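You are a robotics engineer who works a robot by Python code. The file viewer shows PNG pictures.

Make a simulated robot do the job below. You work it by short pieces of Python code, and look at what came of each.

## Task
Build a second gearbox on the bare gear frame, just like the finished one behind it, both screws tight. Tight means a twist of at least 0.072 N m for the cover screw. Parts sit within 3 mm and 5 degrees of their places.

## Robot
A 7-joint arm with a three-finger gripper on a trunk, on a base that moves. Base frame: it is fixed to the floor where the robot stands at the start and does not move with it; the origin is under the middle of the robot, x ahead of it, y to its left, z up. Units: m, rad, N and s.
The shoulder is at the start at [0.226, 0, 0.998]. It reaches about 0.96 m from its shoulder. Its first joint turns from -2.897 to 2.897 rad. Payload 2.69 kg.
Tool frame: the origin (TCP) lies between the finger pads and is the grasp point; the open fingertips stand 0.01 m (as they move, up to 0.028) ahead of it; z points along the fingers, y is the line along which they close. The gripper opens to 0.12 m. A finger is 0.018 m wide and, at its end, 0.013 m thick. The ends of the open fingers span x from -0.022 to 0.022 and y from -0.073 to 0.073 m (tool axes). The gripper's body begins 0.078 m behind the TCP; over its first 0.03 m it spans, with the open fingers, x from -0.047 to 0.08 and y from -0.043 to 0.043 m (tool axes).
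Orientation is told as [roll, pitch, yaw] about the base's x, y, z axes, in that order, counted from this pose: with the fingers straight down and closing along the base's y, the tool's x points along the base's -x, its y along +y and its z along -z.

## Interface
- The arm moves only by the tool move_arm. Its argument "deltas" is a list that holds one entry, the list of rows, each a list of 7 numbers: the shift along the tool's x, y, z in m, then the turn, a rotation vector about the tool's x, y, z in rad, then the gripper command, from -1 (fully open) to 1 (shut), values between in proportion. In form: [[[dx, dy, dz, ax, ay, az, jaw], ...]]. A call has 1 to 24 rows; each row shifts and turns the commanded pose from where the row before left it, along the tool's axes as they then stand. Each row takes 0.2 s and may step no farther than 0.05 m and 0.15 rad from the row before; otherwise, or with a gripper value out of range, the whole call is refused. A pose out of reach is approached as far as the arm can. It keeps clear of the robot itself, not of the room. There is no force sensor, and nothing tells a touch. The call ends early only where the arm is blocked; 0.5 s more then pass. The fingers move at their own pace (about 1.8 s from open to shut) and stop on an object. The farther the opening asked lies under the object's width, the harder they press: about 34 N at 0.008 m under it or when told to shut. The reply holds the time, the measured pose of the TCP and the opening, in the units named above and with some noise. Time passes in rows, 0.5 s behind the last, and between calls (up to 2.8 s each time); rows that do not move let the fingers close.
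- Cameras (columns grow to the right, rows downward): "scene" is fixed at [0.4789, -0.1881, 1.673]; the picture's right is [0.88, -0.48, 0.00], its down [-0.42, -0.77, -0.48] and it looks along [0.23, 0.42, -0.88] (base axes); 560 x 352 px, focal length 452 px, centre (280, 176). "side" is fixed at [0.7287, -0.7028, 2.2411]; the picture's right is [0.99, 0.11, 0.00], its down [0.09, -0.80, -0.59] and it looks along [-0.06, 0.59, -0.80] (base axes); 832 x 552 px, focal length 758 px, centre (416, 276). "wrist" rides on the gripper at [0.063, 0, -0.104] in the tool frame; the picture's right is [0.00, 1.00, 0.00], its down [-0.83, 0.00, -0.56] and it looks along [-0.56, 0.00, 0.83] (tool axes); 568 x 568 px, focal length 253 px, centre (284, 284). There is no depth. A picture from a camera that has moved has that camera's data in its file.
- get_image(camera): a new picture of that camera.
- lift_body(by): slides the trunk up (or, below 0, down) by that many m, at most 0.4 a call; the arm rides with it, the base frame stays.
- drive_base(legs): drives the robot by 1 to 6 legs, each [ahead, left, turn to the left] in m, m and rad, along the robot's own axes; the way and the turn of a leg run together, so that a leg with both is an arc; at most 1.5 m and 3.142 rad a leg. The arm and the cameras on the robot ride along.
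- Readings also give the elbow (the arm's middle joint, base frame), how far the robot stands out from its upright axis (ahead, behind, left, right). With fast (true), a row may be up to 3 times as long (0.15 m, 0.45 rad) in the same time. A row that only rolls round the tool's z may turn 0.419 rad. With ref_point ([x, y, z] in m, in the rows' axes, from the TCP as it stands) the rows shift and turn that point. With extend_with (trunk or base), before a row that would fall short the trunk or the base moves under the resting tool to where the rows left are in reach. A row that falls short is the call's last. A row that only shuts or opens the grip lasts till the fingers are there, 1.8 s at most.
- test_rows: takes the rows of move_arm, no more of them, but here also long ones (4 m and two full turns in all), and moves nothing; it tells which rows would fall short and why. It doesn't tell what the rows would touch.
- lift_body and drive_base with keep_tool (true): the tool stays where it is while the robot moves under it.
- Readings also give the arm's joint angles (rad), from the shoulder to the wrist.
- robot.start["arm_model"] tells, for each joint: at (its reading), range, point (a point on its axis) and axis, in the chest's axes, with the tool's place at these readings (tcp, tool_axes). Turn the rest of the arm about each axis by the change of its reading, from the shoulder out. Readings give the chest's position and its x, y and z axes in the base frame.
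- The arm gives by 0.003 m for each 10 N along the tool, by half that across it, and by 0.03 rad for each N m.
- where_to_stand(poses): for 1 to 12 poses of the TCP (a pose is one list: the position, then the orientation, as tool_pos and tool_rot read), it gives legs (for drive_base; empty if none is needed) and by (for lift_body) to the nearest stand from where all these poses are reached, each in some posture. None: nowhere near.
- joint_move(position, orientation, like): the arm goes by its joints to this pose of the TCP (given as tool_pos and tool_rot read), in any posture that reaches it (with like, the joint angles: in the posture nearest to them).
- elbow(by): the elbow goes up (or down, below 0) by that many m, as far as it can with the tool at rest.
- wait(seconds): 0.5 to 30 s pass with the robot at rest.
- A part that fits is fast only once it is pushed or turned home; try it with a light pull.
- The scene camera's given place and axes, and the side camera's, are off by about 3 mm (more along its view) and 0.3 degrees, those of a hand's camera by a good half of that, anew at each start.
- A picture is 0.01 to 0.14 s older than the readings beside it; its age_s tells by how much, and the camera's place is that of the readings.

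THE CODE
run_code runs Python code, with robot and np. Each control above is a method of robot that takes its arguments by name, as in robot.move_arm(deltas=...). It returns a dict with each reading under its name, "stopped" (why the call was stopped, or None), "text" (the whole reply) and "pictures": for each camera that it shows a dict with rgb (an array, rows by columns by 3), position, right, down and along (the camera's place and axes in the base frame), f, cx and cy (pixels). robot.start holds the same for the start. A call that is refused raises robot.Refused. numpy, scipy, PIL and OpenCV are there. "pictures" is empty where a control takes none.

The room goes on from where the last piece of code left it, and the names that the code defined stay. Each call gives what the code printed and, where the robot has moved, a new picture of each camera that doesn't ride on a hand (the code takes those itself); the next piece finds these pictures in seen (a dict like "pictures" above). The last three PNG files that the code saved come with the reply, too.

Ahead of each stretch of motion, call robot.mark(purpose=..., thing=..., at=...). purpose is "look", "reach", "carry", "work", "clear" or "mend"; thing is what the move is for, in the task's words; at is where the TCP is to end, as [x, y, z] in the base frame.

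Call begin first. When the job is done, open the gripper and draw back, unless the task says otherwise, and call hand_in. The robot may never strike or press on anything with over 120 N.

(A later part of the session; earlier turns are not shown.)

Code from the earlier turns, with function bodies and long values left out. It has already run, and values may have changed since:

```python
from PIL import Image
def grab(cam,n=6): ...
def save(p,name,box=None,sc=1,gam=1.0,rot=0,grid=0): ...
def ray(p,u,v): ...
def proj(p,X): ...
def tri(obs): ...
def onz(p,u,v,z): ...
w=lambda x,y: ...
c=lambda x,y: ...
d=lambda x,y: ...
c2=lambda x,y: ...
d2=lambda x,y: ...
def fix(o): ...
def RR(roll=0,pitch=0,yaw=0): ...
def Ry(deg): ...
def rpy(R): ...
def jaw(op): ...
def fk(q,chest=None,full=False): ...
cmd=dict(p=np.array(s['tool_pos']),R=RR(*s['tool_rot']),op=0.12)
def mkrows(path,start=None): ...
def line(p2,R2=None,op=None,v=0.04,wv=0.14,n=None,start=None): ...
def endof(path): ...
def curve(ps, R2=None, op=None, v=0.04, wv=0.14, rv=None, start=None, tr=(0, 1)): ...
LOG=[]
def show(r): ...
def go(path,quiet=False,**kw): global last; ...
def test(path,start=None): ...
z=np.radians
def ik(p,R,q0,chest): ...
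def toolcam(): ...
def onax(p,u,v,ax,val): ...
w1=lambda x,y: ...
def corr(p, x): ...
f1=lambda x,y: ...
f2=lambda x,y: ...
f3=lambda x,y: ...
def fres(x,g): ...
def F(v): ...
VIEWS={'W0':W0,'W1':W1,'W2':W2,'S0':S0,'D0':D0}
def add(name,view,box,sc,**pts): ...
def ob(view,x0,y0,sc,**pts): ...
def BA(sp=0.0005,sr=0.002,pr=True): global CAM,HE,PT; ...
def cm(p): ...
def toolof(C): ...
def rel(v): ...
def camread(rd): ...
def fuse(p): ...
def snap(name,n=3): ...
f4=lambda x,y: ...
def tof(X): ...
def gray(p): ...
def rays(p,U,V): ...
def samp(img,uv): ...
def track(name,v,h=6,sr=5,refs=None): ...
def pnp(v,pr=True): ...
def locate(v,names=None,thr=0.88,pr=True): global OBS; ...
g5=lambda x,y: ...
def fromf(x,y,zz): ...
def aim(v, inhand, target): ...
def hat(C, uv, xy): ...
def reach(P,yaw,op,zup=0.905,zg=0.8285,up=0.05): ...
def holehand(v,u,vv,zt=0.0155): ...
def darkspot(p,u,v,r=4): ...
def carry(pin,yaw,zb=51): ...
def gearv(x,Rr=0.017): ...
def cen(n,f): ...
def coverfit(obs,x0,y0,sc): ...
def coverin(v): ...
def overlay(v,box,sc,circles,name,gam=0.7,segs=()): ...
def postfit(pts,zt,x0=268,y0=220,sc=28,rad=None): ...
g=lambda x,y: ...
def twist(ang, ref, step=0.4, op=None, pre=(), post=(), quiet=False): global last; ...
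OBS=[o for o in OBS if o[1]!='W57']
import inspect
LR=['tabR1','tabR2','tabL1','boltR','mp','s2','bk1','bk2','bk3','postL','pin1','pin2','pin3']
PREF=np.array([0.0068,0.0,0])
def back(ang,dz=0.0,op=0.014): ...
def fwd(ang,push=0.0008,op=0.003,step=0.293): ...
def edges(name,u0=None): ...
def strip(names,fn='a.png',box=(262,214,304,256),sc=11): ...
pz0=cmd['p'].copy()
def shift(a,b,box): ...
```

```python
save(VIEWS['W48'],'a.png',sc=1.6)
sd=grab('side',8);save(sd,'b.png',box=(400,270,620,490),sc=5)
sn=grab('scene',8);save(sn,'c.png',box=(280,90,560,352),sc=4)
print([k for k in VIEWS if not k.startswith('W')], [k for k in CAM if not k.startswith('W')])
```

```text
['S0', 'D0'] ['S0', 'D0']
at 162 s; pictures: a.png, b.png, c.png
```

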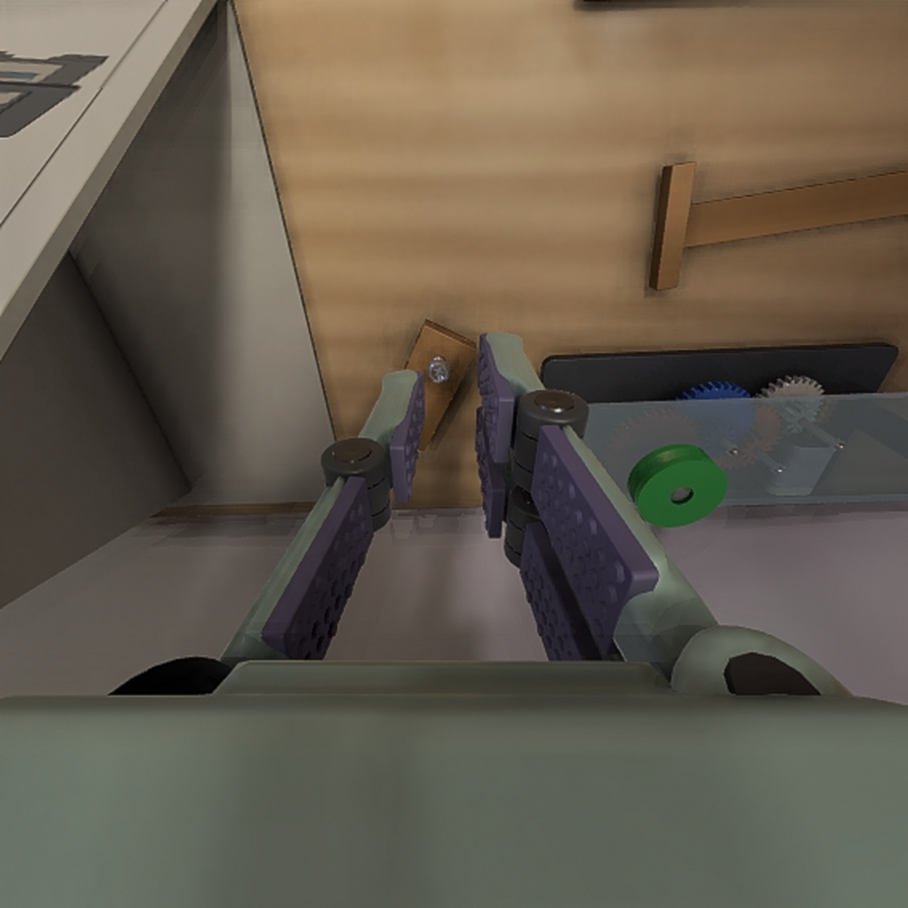

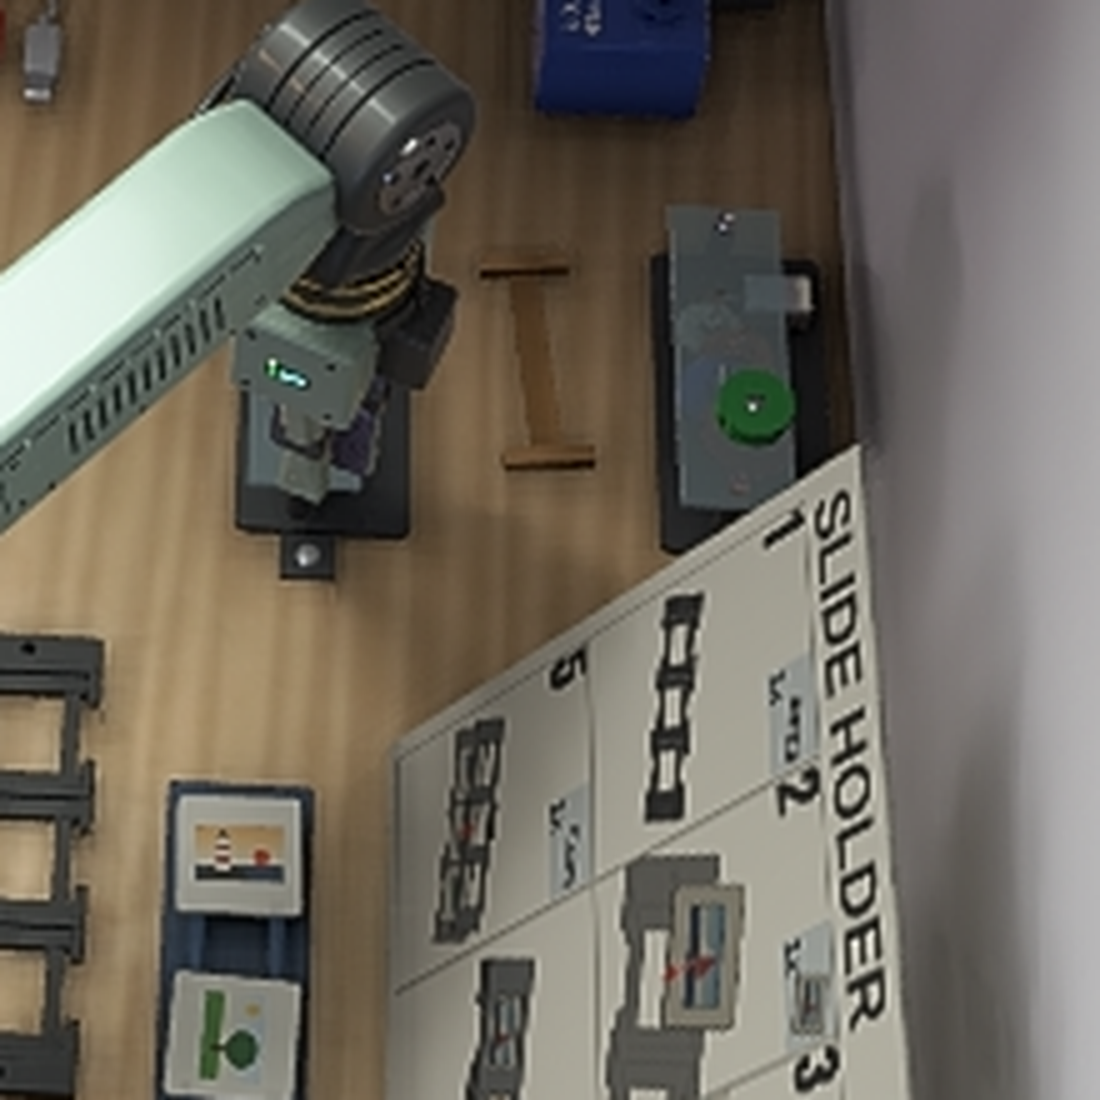

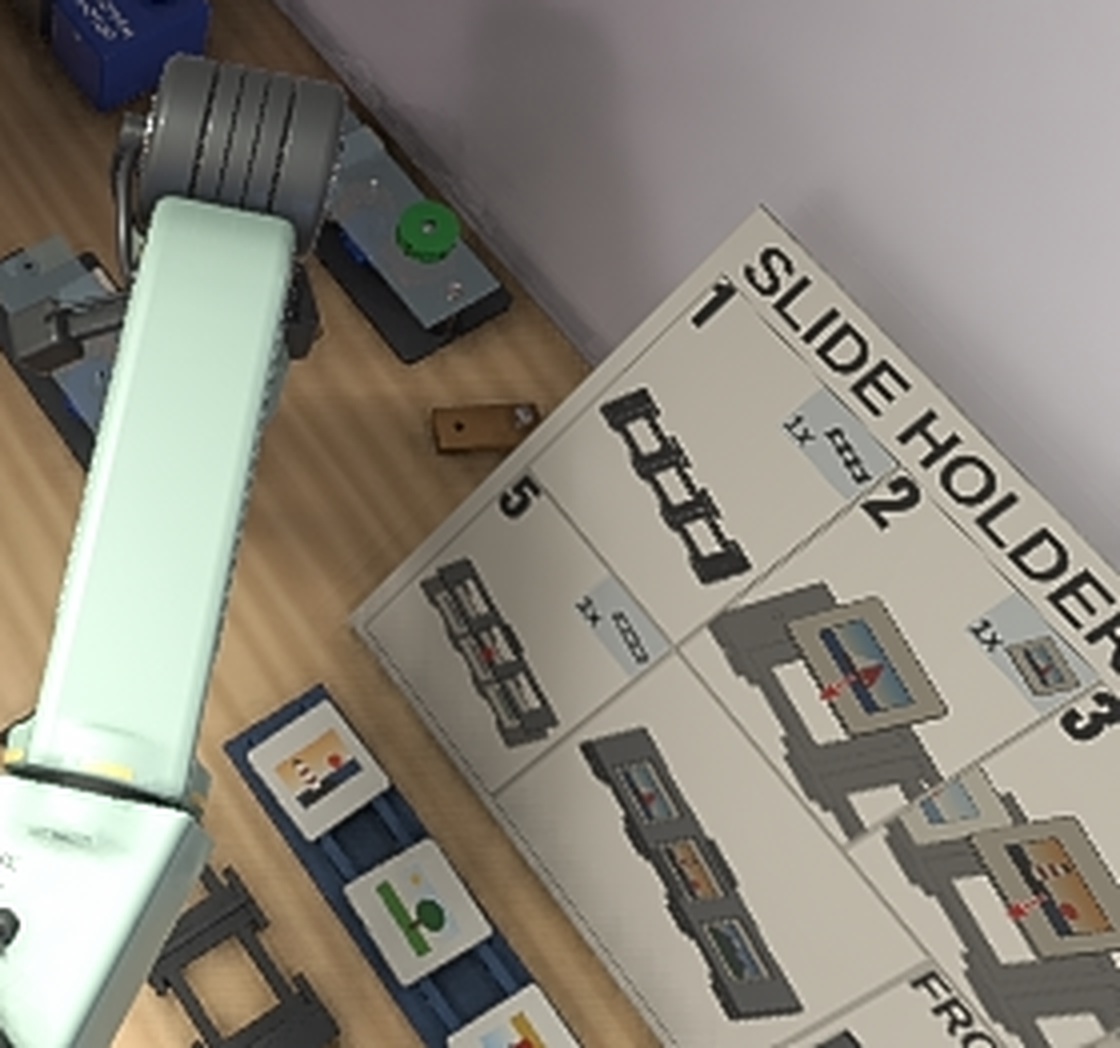

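```python
from PIL import ImageDraw
def drawbox(img,C,box,sc,p_,R_,lo,hi,col):
    d=ImageDraw.Draw(img)
    import itertools
    cs=list(itertools.product(*zip(lo,hi)))
    for a in cs:
        for b in cs:
            if sum(x!=y for x,y in zip(a,b))==1:
                u=(np.array(proj(C,p_+R_@np.array(a)))-box[:2])*sc;v=(np.array(proj(C,p_+R_@np.array(b)))-box[:2])*sc
                d.line([*u,*v],fill=col)
pp,Rr=toolof(CAM['W76'])
bx=np.array((425,260,515,390));save(sd,'b.png',box=tuple(bx),sc=8,gam=0.8);im=Image.open('b.png')
drawbox(im,CAM['D0'],bx,8,pp,Rr,(-0.047,-0.043,-0.108),(0.047,0.043,-0.078),(255,0,0))
drawbox(im,CAM['D0'],bx,8,pp,Rr,(-0.047,-0.043,-0.165),(0.047,0.043,-0.165),(255,255,0))
im.save('b.png')
p_=np.array(robot.start['tool_pos']);R_=RR(*robot.start['tool_rot']);print(p_)
for nm,fn,sc in (('D0','a.png',7),('S0','c.png',5)):
    c0=np.array(proj(CAM[nm],p_+[0,0,0.12]));h=int(480/sc);bx=np.array([c0[0]-h,c0[1]-h,c0[0]+h,c0[1]+h]).astype(int);print(bx)
    save(VIEWS[nm],fn,box=tuple(bx),sc=sc,gam=0.8);im=Image.open(fn)
    drawbox(im,CAM[nm],bx,sc,p_,R_,(-0.047,-0.043,-0.108),(0.047,0.043,-0.078),(255,0,0));im.save(fn)
# wall foot and board edge in W48
for u,v in [(180,515),(440,508),(800,503)]: print(onz(CAM['W48'],u/1.6,v/1.6,0.8025))
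```

```text
[0.4751 0.1798 1.1174]
[257 136 393 272]
[ 32  19 224 211]
[ 0.987  -0.0824  0.8025]
[0.9813 0.064  0.8025]
[0.9769 0.2637 0.8025]
at 162 s; pictures: b.png, a.png, c.png
```

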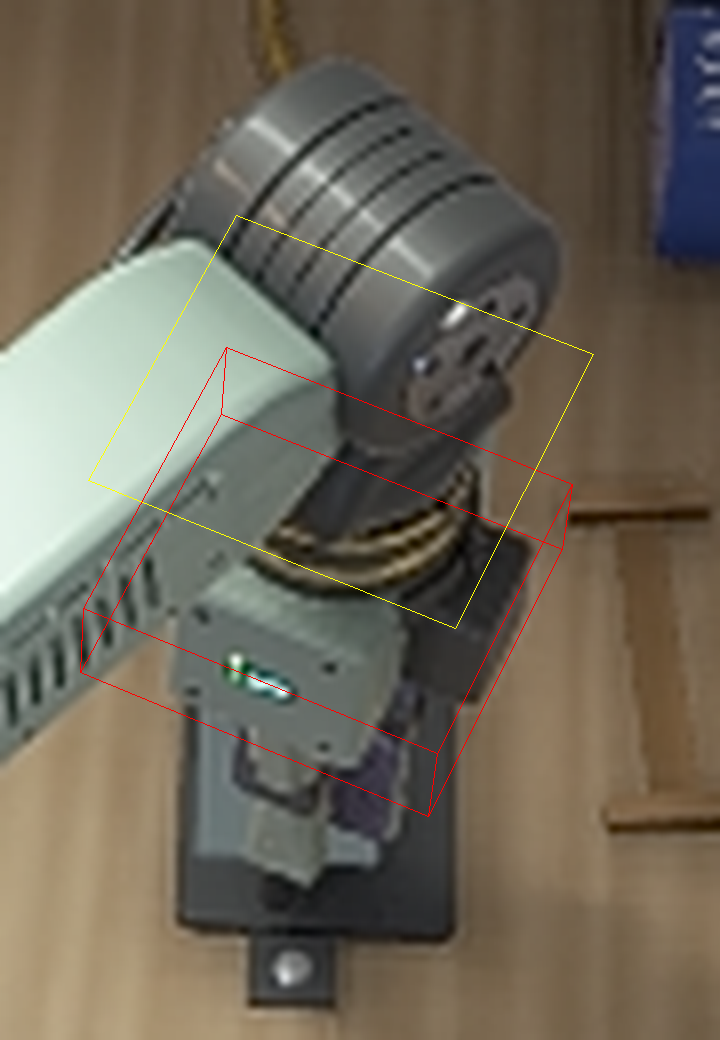

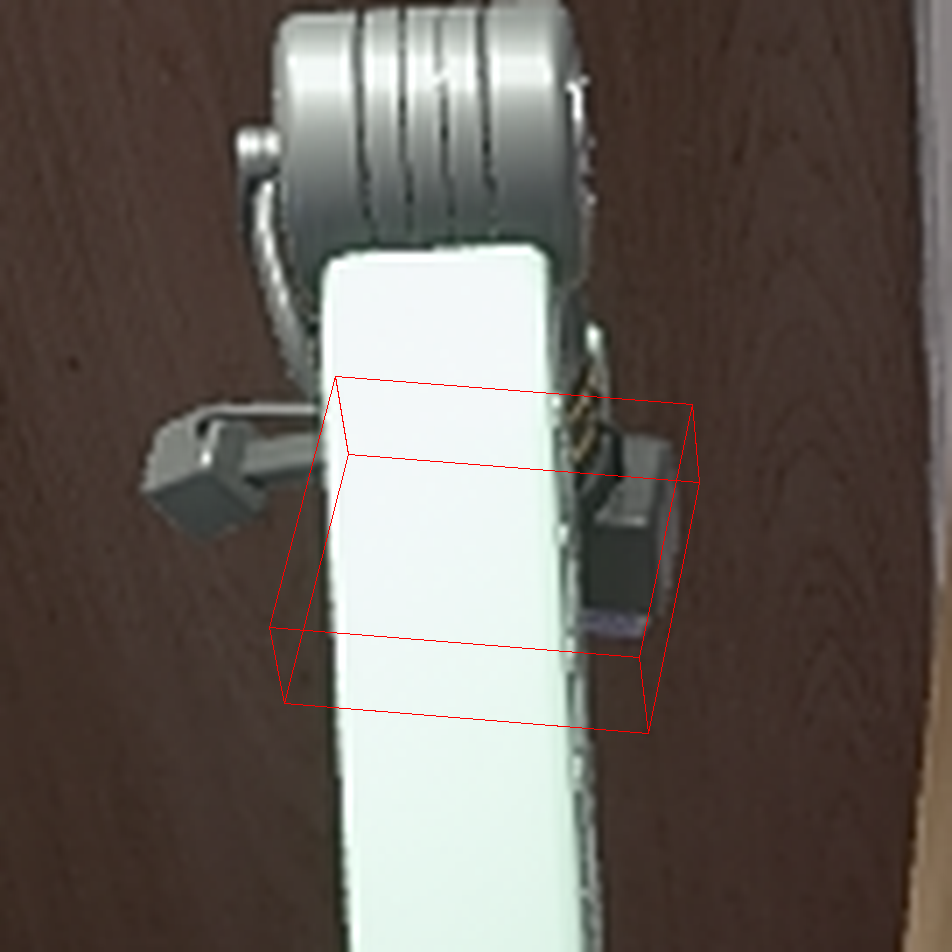

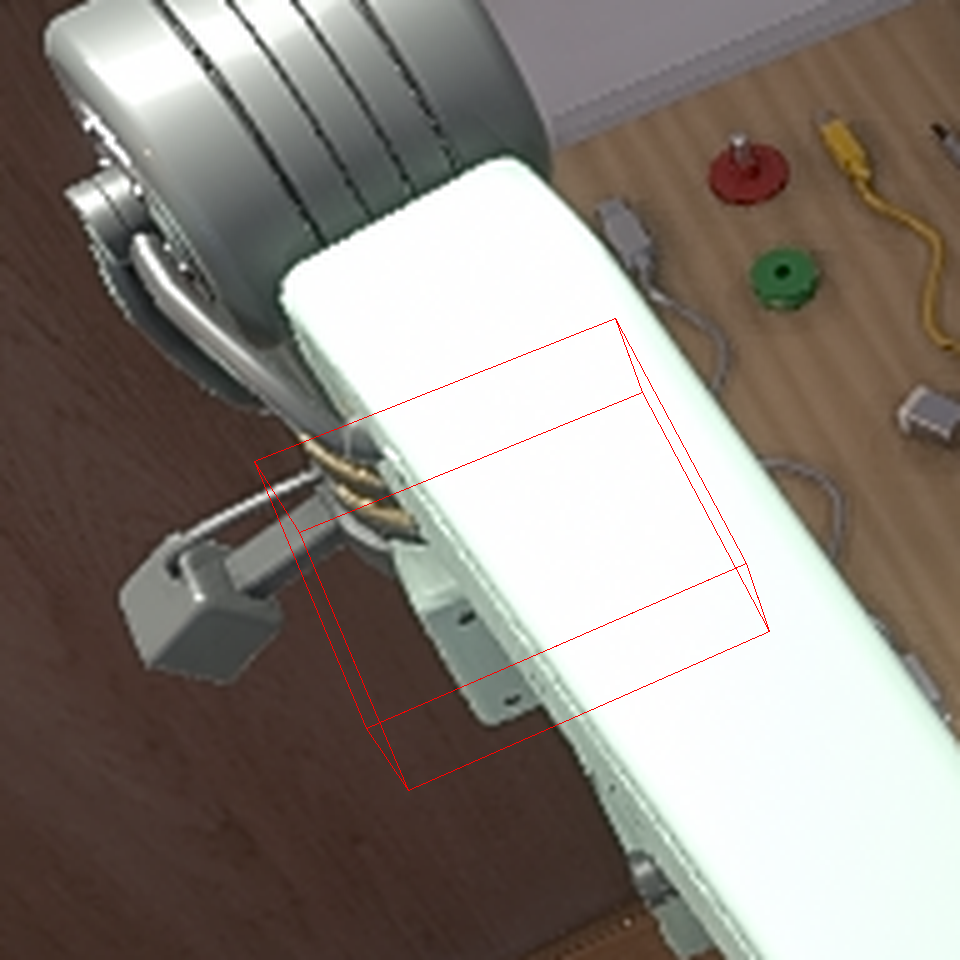

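```python
try: print('apex',tri([(CAM['S0'],470.5,141.25),(CAM['D0'],572,359.4)]))
except Exception as e: print(e)
RS=RR(z(-3.2),0,0)
head2=np.array([0.9226,0.0511,0.8210])
G2=head2-RS@np.array([0.0066,0,0.024])
H2=G2-RS[:,2]*0.022+[0,0.002,0]
print(G2,H2)
pa=[(cmd['p'].copy(),cmd['R'].copy(),0.016)]
pa+=line(cmd['p']+[0,0,0.012],op=0.016,start=endof(pa),n=1)
a_=endof(pa)['p']
pb=curve([a_+[0.005,0,0.025],(H2[0]-0.005,H2[1]+0.012,0.92),H2],RS,0.016,start=endof(pa),v=0.025,tr=(0.1,0.7))
print(np.round([x[0] for x in pb],4));test(pa+pb)
```

```text
apex (array([0.9347, 0.0123, 1.0663]), [[0.01, 0.29], [0.11, -0.23]])
[0.9292 0.0524 0.845 ] [0.9292 0.0557 0.8669]
[[0.7636 0.1059 0.9014]
 [0.7861 0.1004 0.9058]
 [0.8089 0.0947 0.9076]
 [0.8317 0.0887 0.9077]
 [0.8543 0.0826 0.9062]
 [0.8767 0.0761 0.9027]
 [0.8984 0.0694 0.8966]
 [0.9181 0.0623 0.8859]
 [0.9292 0.0557 0.8669]]
every row is in reach
at 162 s; pictures: scene, side
```

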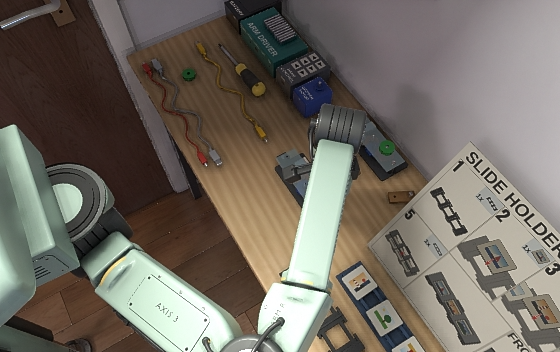

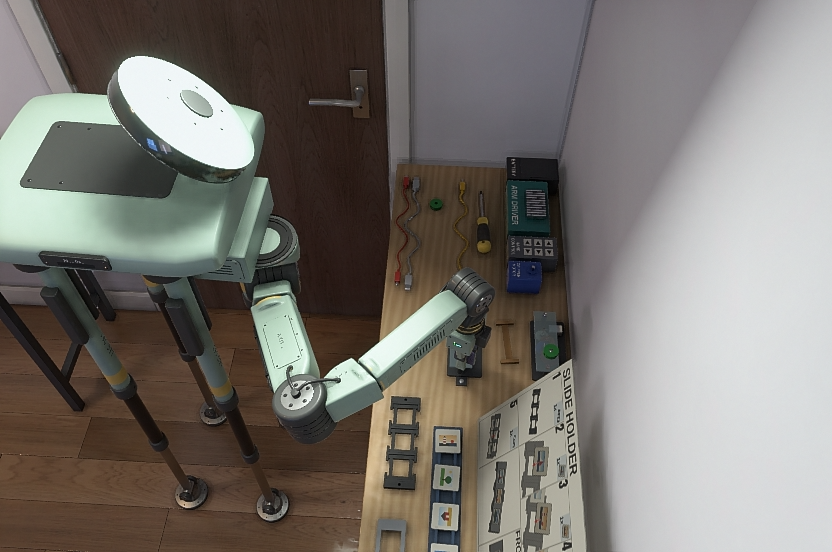

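```python
robot.mark(purpose='clear',thing='first cover screw',at=[float(x) for x in pa[-1][0]])
go(pa,quiet=True)
snap('W77',6)
robot.mark(purpose='reach',thing='second cover screw',at=[float(x) for x in G2])
go(pb)
p=snap('W78',8);locate('W78',['bk1','bk2','bk3','mp','s2','cR','cH'])
save(p,'w.png',sc=1.6)
save(p,'wz.png',box=(234,175,334,275),sc=9,gam=0.8)
save(VIEWS['W77'],'a.png',box=(234,175,374,275),sc=7,gam=0.8)
pp,Rr=toolof(CAM['W78']);print(np.round(Rr.T@(head2-pp)*1e3,2),proj(CAM['W78'],head2))
```

```text
t 165.1 pos [0.9301 0.0573 0.8649] rot [-3.27 -0.06  0.17] op 0.0157 stop None
  err mm [ 0.9  1.6 -2. ] deg [-0.07 -0.06  0.17] q [0.873, 1.742, -1.52, 1.302, -1.47, 1.686, -2.705] chest [0.2356, 0.197, 0.9974]
W78 n 1 [-0.8 -1.1 -0.   0.4 -0.3 -0.7] {'cH': 0.03}
  TCP in frame [ 187.08 -131.06   63.65] [-3.27 -0.15  0.01] off cmd [-0.95  0.67 -1.28] dropped ['mp']
[ 5.77 -2.68 44.86] [277.9064 226.0964]
at 165 s; pictures: scene, side, w.png, wz.png, a.png
```

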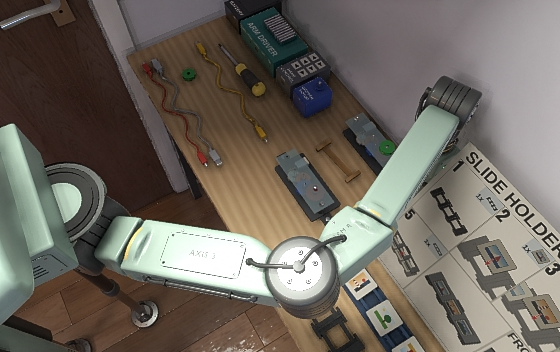

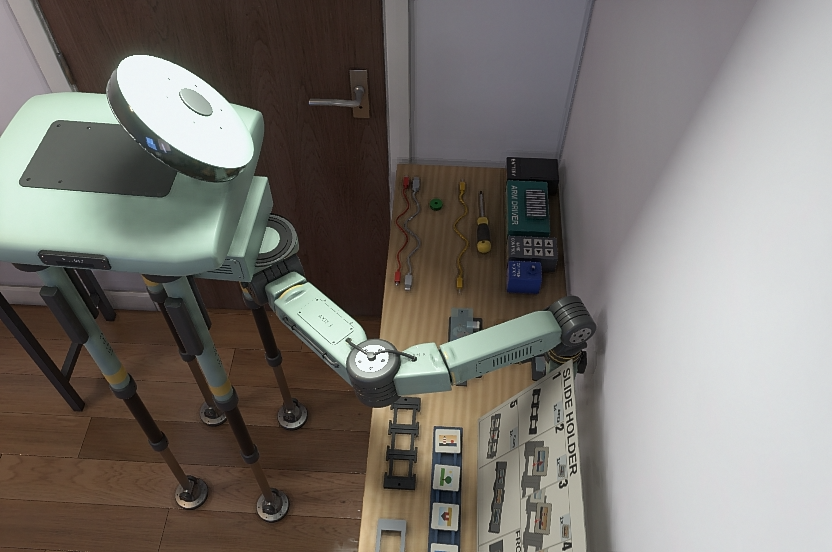

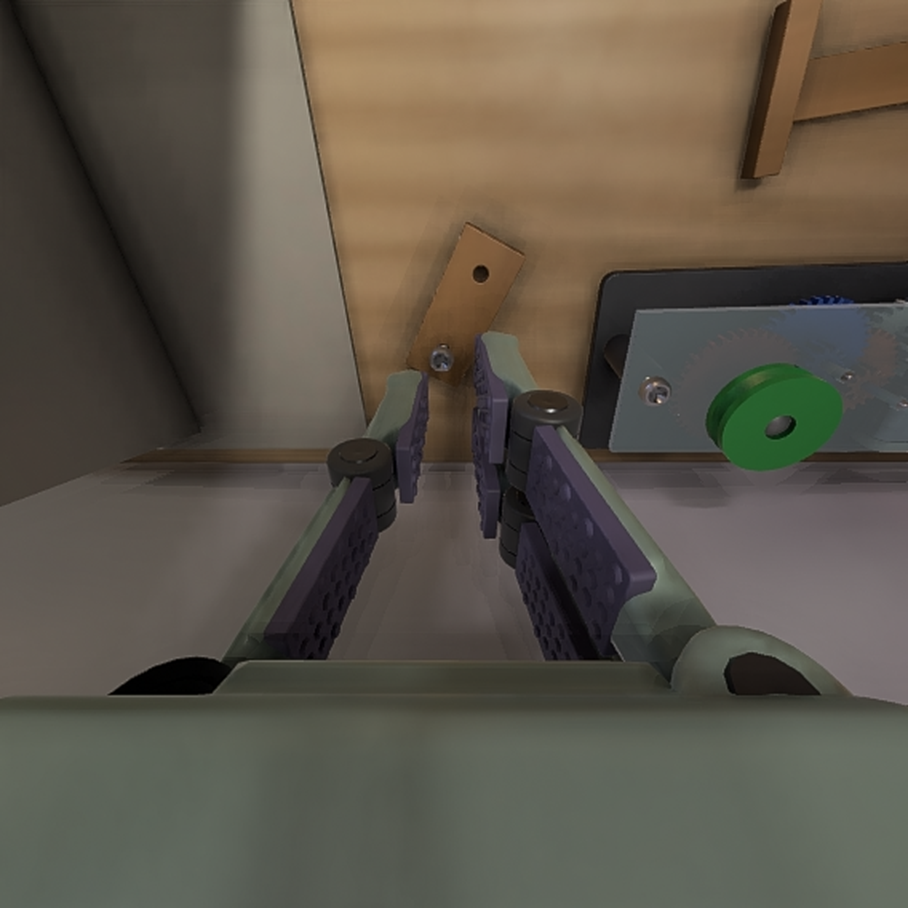

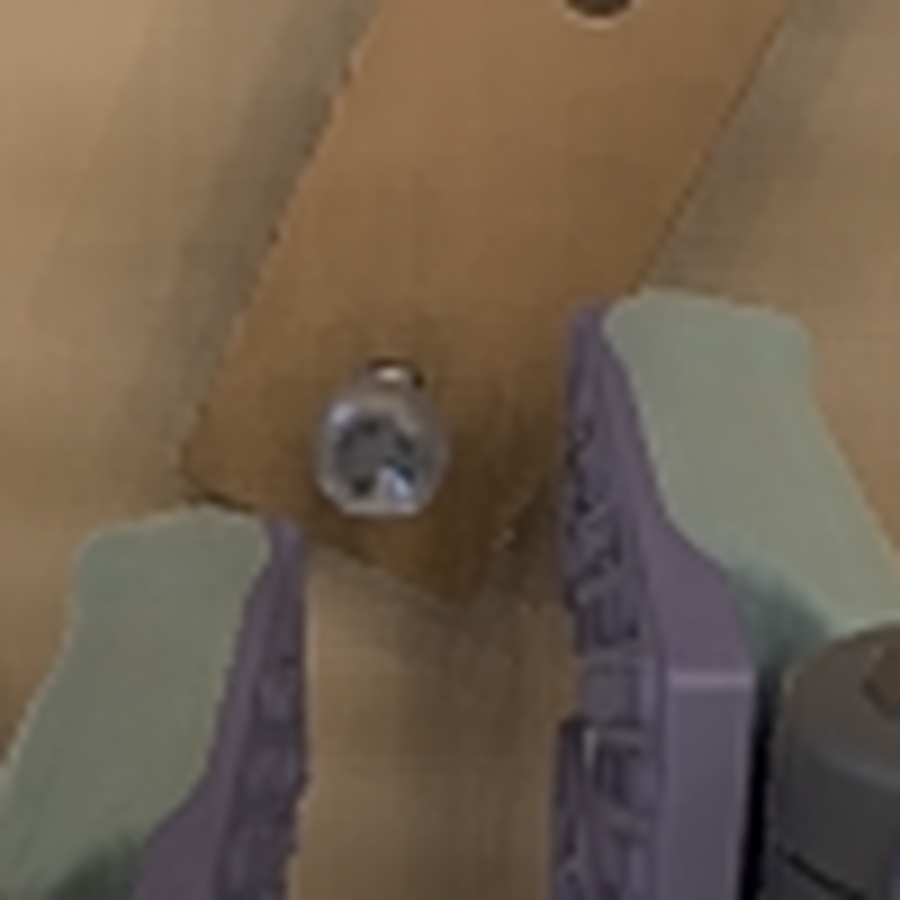

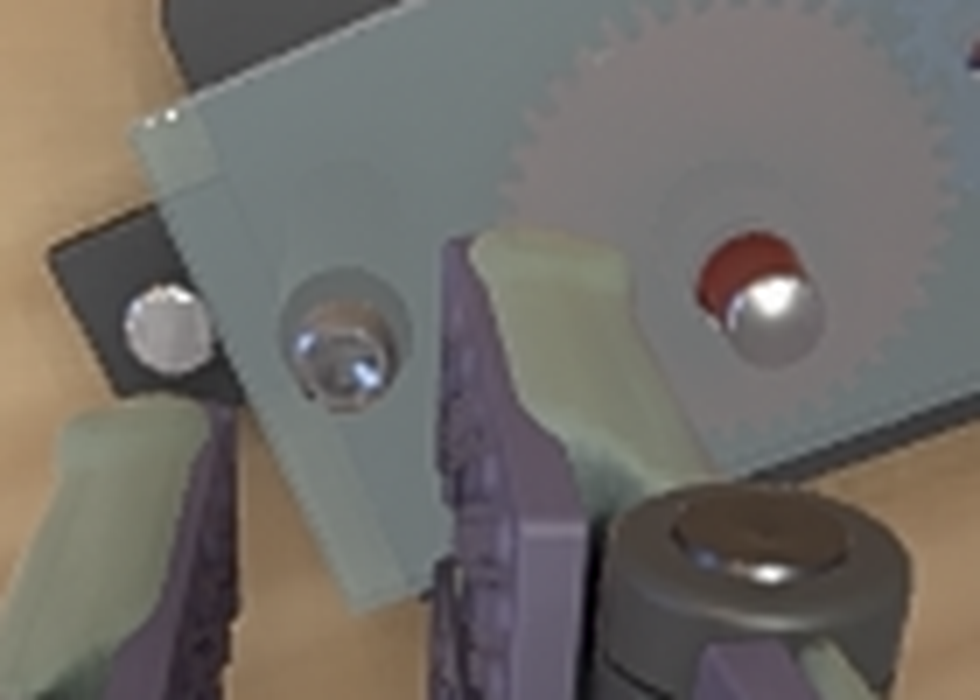

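```python
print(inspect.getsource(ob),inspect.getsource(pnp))
save(p,'a.png',box=(245,130,345,250),sc=8,gam=0.8)
save(p,'b.png',box=(370,180,550,310),sc=6,gam=0.8)
for n_ in ['bk1','bk2','bk3','s1','s2','mp']: print(n_,proj(CAM['W78'],PT[n_]))
print([o for o in OBS if o[0] in('s2','bk1','bk2','bk3') and o[1] in ('W48','W49','W50','W51','W78')])
```

```text
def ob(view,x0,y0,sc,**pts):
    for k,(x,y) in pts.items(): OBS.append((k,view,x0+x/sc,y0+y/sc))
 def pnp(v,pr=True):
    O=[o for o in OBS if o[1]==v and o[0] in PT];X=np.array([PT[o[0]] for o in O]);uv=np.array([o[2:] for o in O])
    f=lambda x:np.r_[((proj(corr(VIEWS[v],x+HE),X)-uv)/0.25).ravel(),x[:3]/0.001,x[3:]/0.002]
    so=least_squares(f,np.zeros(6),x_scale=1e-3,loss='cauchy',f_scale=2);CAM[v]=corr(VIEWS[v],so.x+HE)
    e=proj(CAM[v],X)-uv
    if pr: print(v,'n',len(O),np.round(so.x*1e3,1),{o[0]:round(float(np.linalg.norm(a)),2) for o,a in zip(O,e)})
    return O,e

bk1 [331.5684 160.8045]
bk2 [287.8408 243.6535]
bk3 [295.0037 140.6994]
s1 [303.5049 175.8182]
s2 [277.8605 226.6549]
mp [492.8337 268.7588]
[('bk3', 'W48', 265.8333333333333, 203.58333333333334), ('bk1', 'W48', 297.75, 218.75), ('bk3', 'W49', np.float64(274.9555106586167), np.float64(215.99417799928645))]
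at 165 s; pictures: a.png, b.png
```

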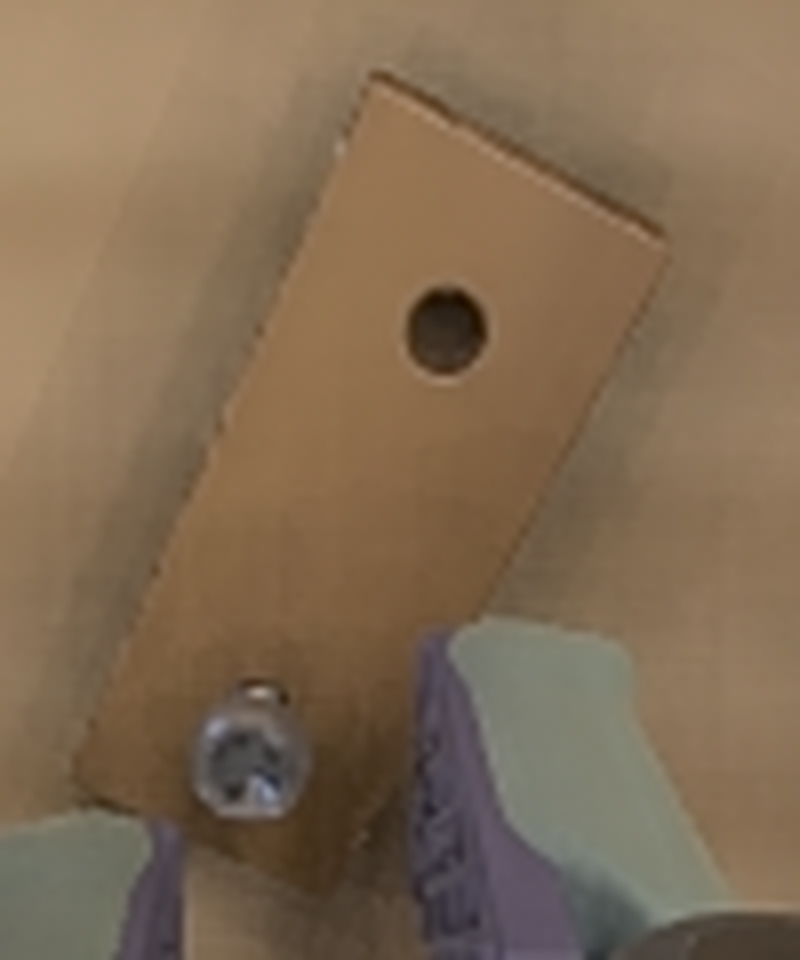

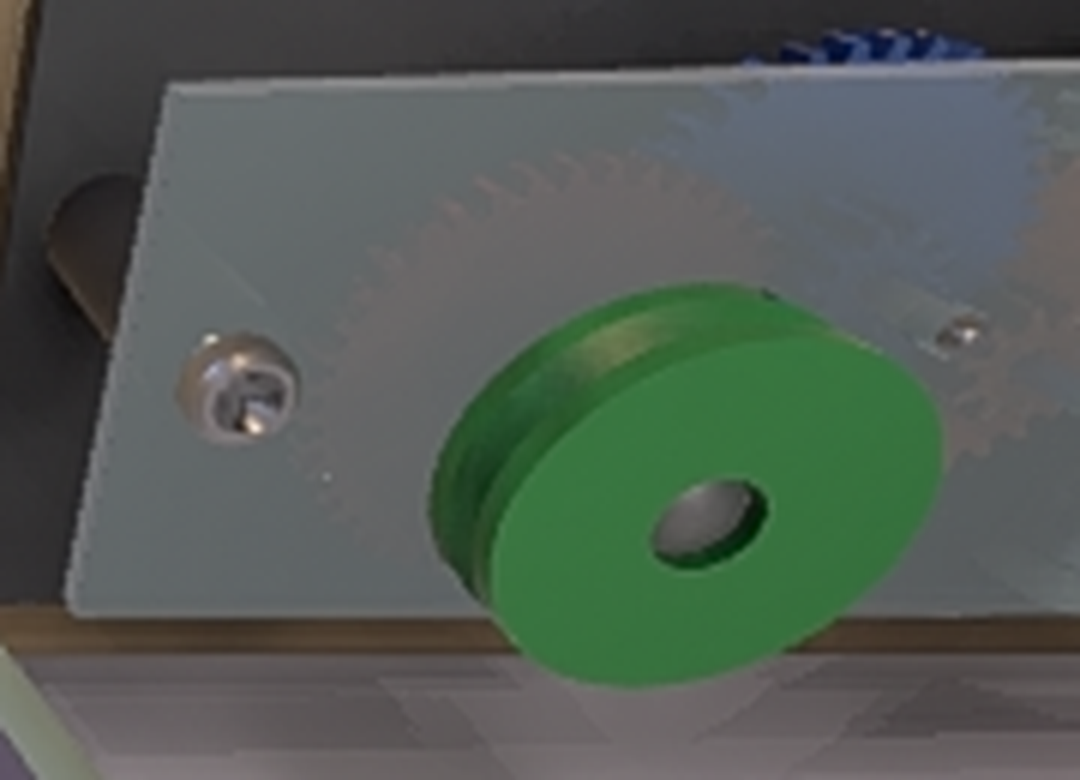

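```python
OBS=[o for o in OBS if o[1]!='W78']
ob('W78',245,130,8,bk3=(372,82),bk1=(667,248),bk2=(325,895))
ob('W78',370,180,6,mp=(710,524))
pnp('W78');pp,Rr=toolof(CAM['W78']);print(pp,np.degrees(rpy(Rr)),(pp-cmd['p'])*1e3)
for zz in (0.820,0.8215,0.823):
    X=onz(CAM['W78'],276.3,225.2,zz);print(X,np.round(Rr.T@(X-pp)*1e3,2))
print('hole1',onz(CAM['W78'],245+447/8,130+333/8,0.811))
print('wall foot',onz(CAM['W78'],440/1.6,463/1.6,0.8025))
# head width in px -> distance
print(Rr.T@(np.array([0.9226,0.0511,0.811])-pp))
```

```text
W78 n 4 [ 0.8 -0.5 -0.7  0.3 -0.2  0.7] {'bk3': 0.34, 'bk1': 0.72, 'bk2': 1.08, 'mp': 0.03}
[0.9283 0.058  0.8665] [-3.2201 -0.1609 -0.0537] [-0.8515  2.3018 -0.4762]
[0.9228 0.0517 0.82  ] [ 5.63 -3.7  46.72]
[0.9223 0.0518 0.8215] [ 6.2  -3.66 45.21]
[0.9217 0.0519 0.823 ] [ 6.76 -3.61 43.71]
hole1 [0.8938 0.0654 0.811 ]
wall foot [0.983  0.0485 0.8025]
[ 0.0059 -0.0038  0.0557]
at 165 s; pictures: none, as the robot has not moved
```

```python
G2c=cmd['p']+RS@np.array([-0.0006,-0.003,0.021])
mid=cmd['p']+RS@np.array([-0.0006,-0.003,0.012])
go([(mid,RS,0.016),((mid+2*G2c)/3,RS,0.016),(G2c,RS,0.016)])
p=snap('W79',8);locate('W79',['bk1','bk2','bk3','mp'])
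save(p,'wz.png',box=(234,160,354,280),sc=8,gam=0.8)
save(p,'w.png',sc=1.6)
pp,Rr=toolof(CAM['W79']);print(np.round(Rr.T@(np.array([0.9224,0.0518,0.821])-pp)*1e3,2))
```

```text
t 166.1 pos [0.9304 0.0531 0.8451] rot [-3.27 -0.06  0.17] op 0.0157 stop None
  err mm [ 0.6  1.6 -1. ] deg [-0.07 -0.06  0.17] q [0.881, 1.716, -1.541, 1.307, -1.489, 1.658, -2.71] chest [0.2357, 0.1971, 0.9974]
W79 n 2 [ 0.7 -0.2  0.   0.6 -0.1  1.3] {'bk3': 0.08, 'mp': 0.06}
  TCP in frame [ 188.16 -134.56   44.12] [-3.2  -0.17 -0.07] off cmd [-0.31  1.39 -0.01] dropped ['bk2']
[ 7.17  0.31 25.12]
at 166 s; pictures: scene, side, wz.png, w.png
```

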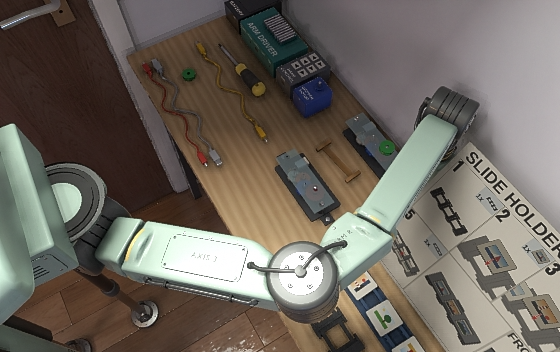

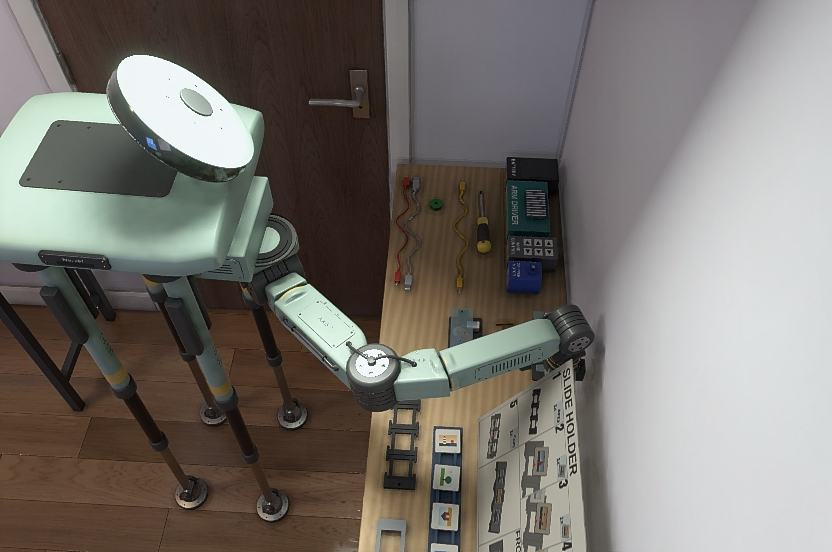

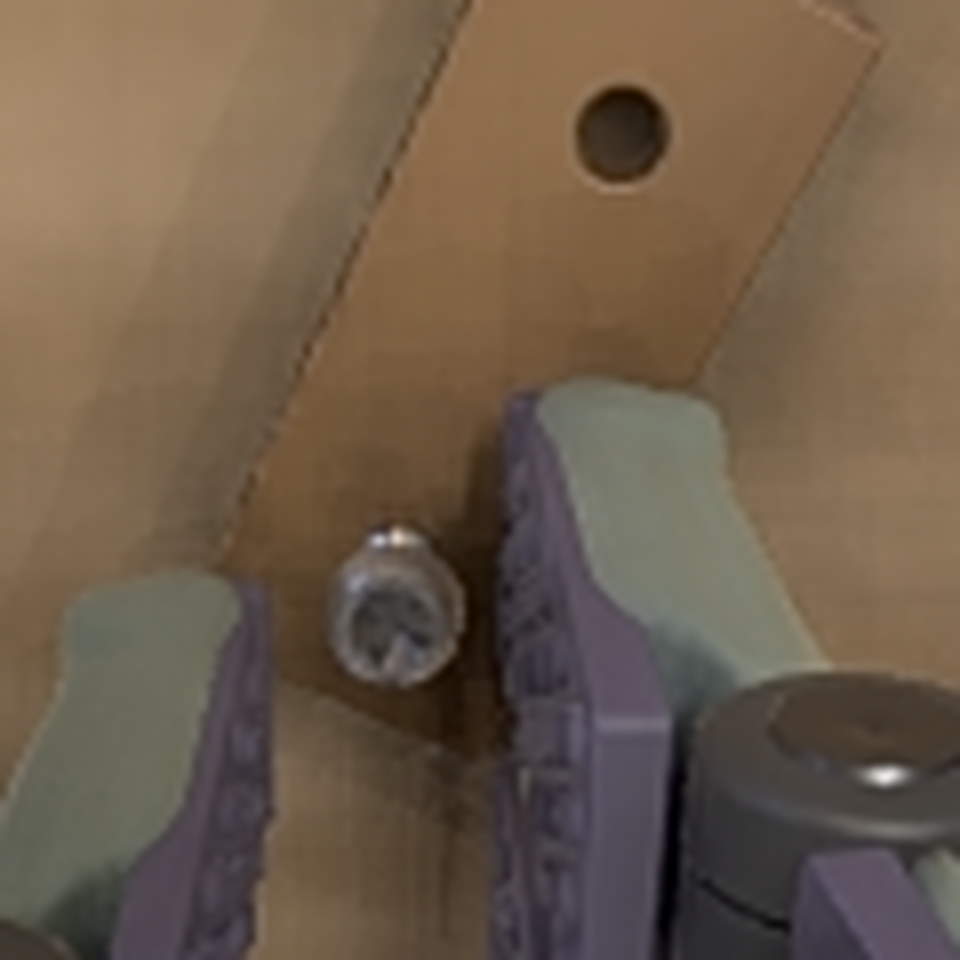

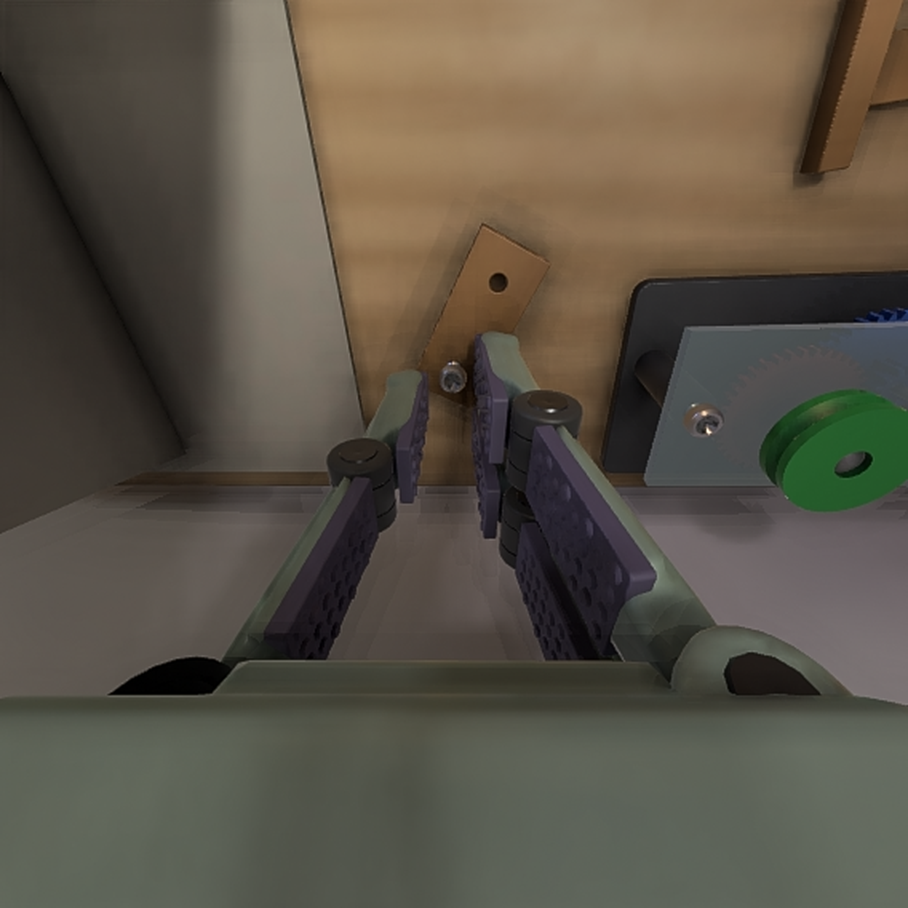

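```python
G2d=cmd['p']+RS@np.array([0.0002,0.0006,0.001])
go([(G2d,RS,0.016),(G2d,RS,0.003)])
snap('W80',8)
robot.mark(purpose='carry',thing='second cover screw',at=[0.7394,0.245,0.875])
go([(G2d-RS[:,2]*0.005,RS,0.003),(G2d-RS[:,2]*0.013,RS,0.003),(G2d-RS[:,2]*0.026+[-0.004,0.004,0],RS,0.003)])
snap('W81',8)
strip(['W79','W80','W81'],box=(262,214,304,256),sc=11)
save(VIEWS['W81'],'w.png',sc=1.6)
```

```text
t 167.1 pos [0.9302 0.0539 0.8451] rot [-3.27 -0.06  0.17] op 0.0089 stop None
  err mm [0.6 1.9 0. ] deg [-0.07 -0.06  0.17] q [0.881, 1.717, -1.541, 1.312, -1.489, 1.658, -2.707] chest [0.2357, 0.1971, 0.9974]
t 168.2 pos [0.9255 0.059  0.8705] rot [-3.27 -0.17  0.11] op 0.0089 stop None
  err mm [-0.1  1.5 -0.6] deg [-0.07 -0.17  0.11] q [0.881, 1.751, -1.515, 1.316, -1.463, 1.691, -2.698] chest [0.2357, 0.197, 0.9973]
at 168 s; pictures: scene, side, a.png, w.png
```

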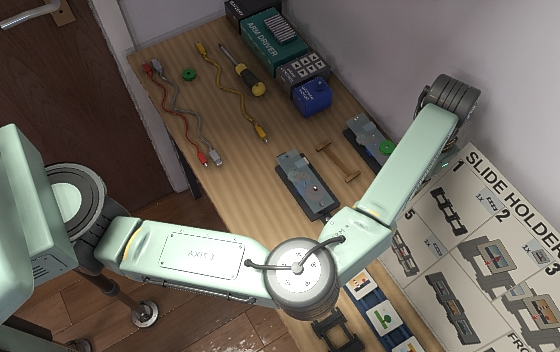

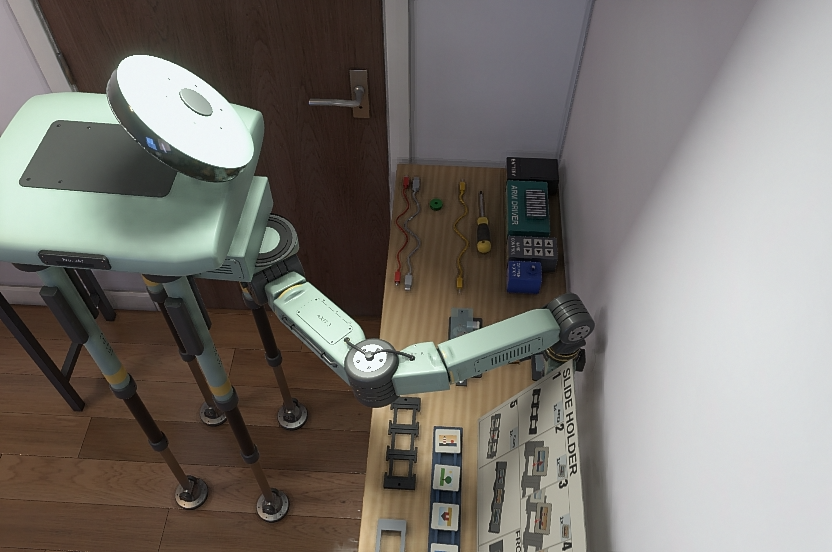

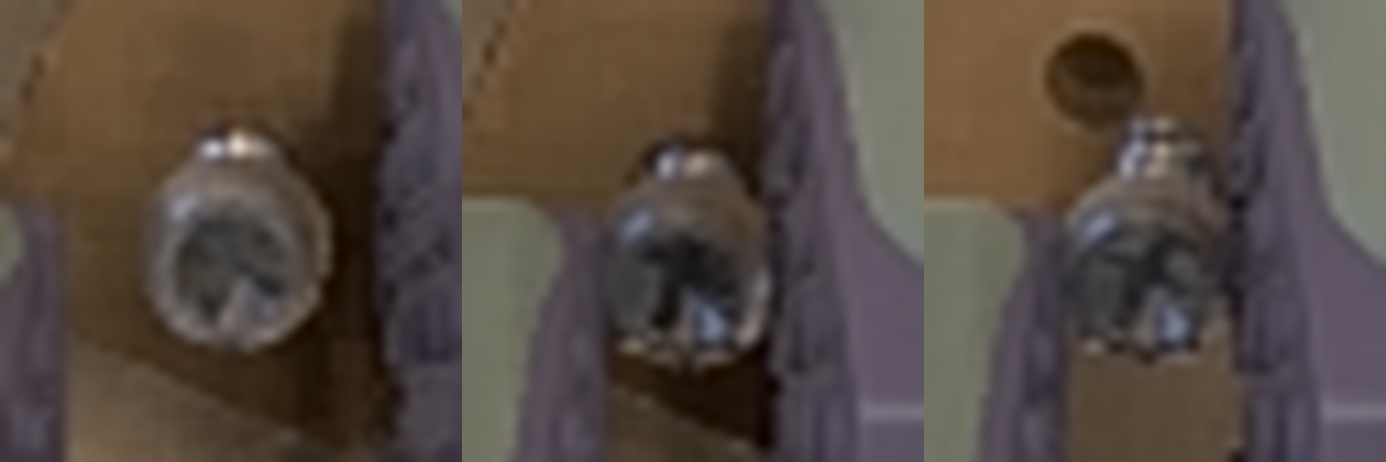

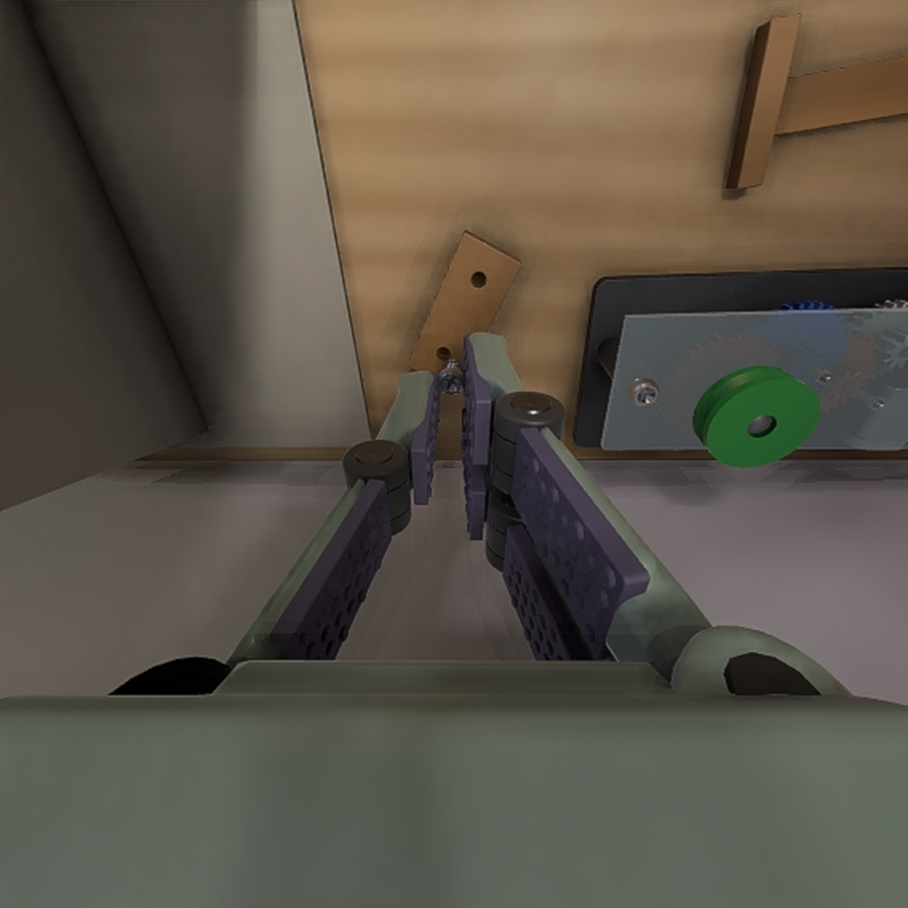

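```python
RT=Ry(0).T@RS
RL=Ry(33)@RT
TIP=np.array([0.0067,0.0009,0.038])
PL=np.array([0.7328,0.245,0.8446])
HL=PL+[0,0,0.007]-RL@TIP-np.array([-0.0001,0.0013,0.0015])
pa=curve([(0.885,0.068,0.915),(HL[0]+0.01,HL[1]-0.015,0.935),HL+[0,0,0.008]],RL,0.003,v=0.028,tr=(0.2,0.85))
pa+=line(HL,start=endof(pa),n=1)
print(np.round([x[0] for x in pa],4))
robot.mark(purpose='carry',thing='second cover screw',at=[float(x) for x in HL-[0,0,0.0126]])
go(pa)
LL=['tabL1','tabL2','boltL','pin1','pin2','pin3','postR','tabR1','tabR2','mp','mcap','rw1','rw2','sw1','sw2','yt','g1','g2','r1','r2','shaft']
p=snap('W82',10);locate('W82',LL)
save(p,'w.png',sc=1.6)
save(p,'wz.png',box=(258,200,308,250),sc=19,gam=0.8)
pp,Rr=toolof(CAM['W82']);print(np.round(Rr.T@(PL-pp)*1e3,2),proj(CAM['W82'],PL),'tip',tof(pp+Rr@TIP))
```

```text
[[0.9072 0.0674 0.8858]
 [0.8886 0.0824 0.8956]
 [0.8704 0.0992 0.9027]
 [0.8526 0.117  0.9081]
 [0.8349 0.1354 0.9122]
 [0.8176 0.1542 0.915 ]
 [0.8004 0.1734 0.9166]
 [0.7835 0.1928 0.9167]
 [0.7668 0.2124 0.915 ]
 [0.7507 0.2319 0.91  ]
 [0.7379 0.2484 0.8961]
 [0.7379 0.2484 0.8881]]
t 171.1 pos [0.7371 0.2496 0.8874] rot [-3.21 -0.06 33.17] op 0.0089 stop None
  err mm [-0.8  1.2 -0.7] deg [ 0.02 -0.05  0.17] q [0.932, 1.792, -1.346, 2.101, -1.311, 1.681, -2.519] chest [0.2356, 0.1971, 0.9974]
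W82 n 3 [-0.4  1.4  0.1  1.1  0.9  0.4] {'tabL1': 0.28, 'tabR1': 0.22, 'mp': 0.43}
  TCP in frame [ 5.37 70.26 87.28] [-3.16 -0.05 33.13] off cmd [-0.15  0.94  1.19] dropped ['g1']
[ 6.5   1.53 44.66] [284.8933 225.0972] tip [ 0.23 65.84 49.28]
at 171 s; pictures: scene, side, w.png, wz.png
```

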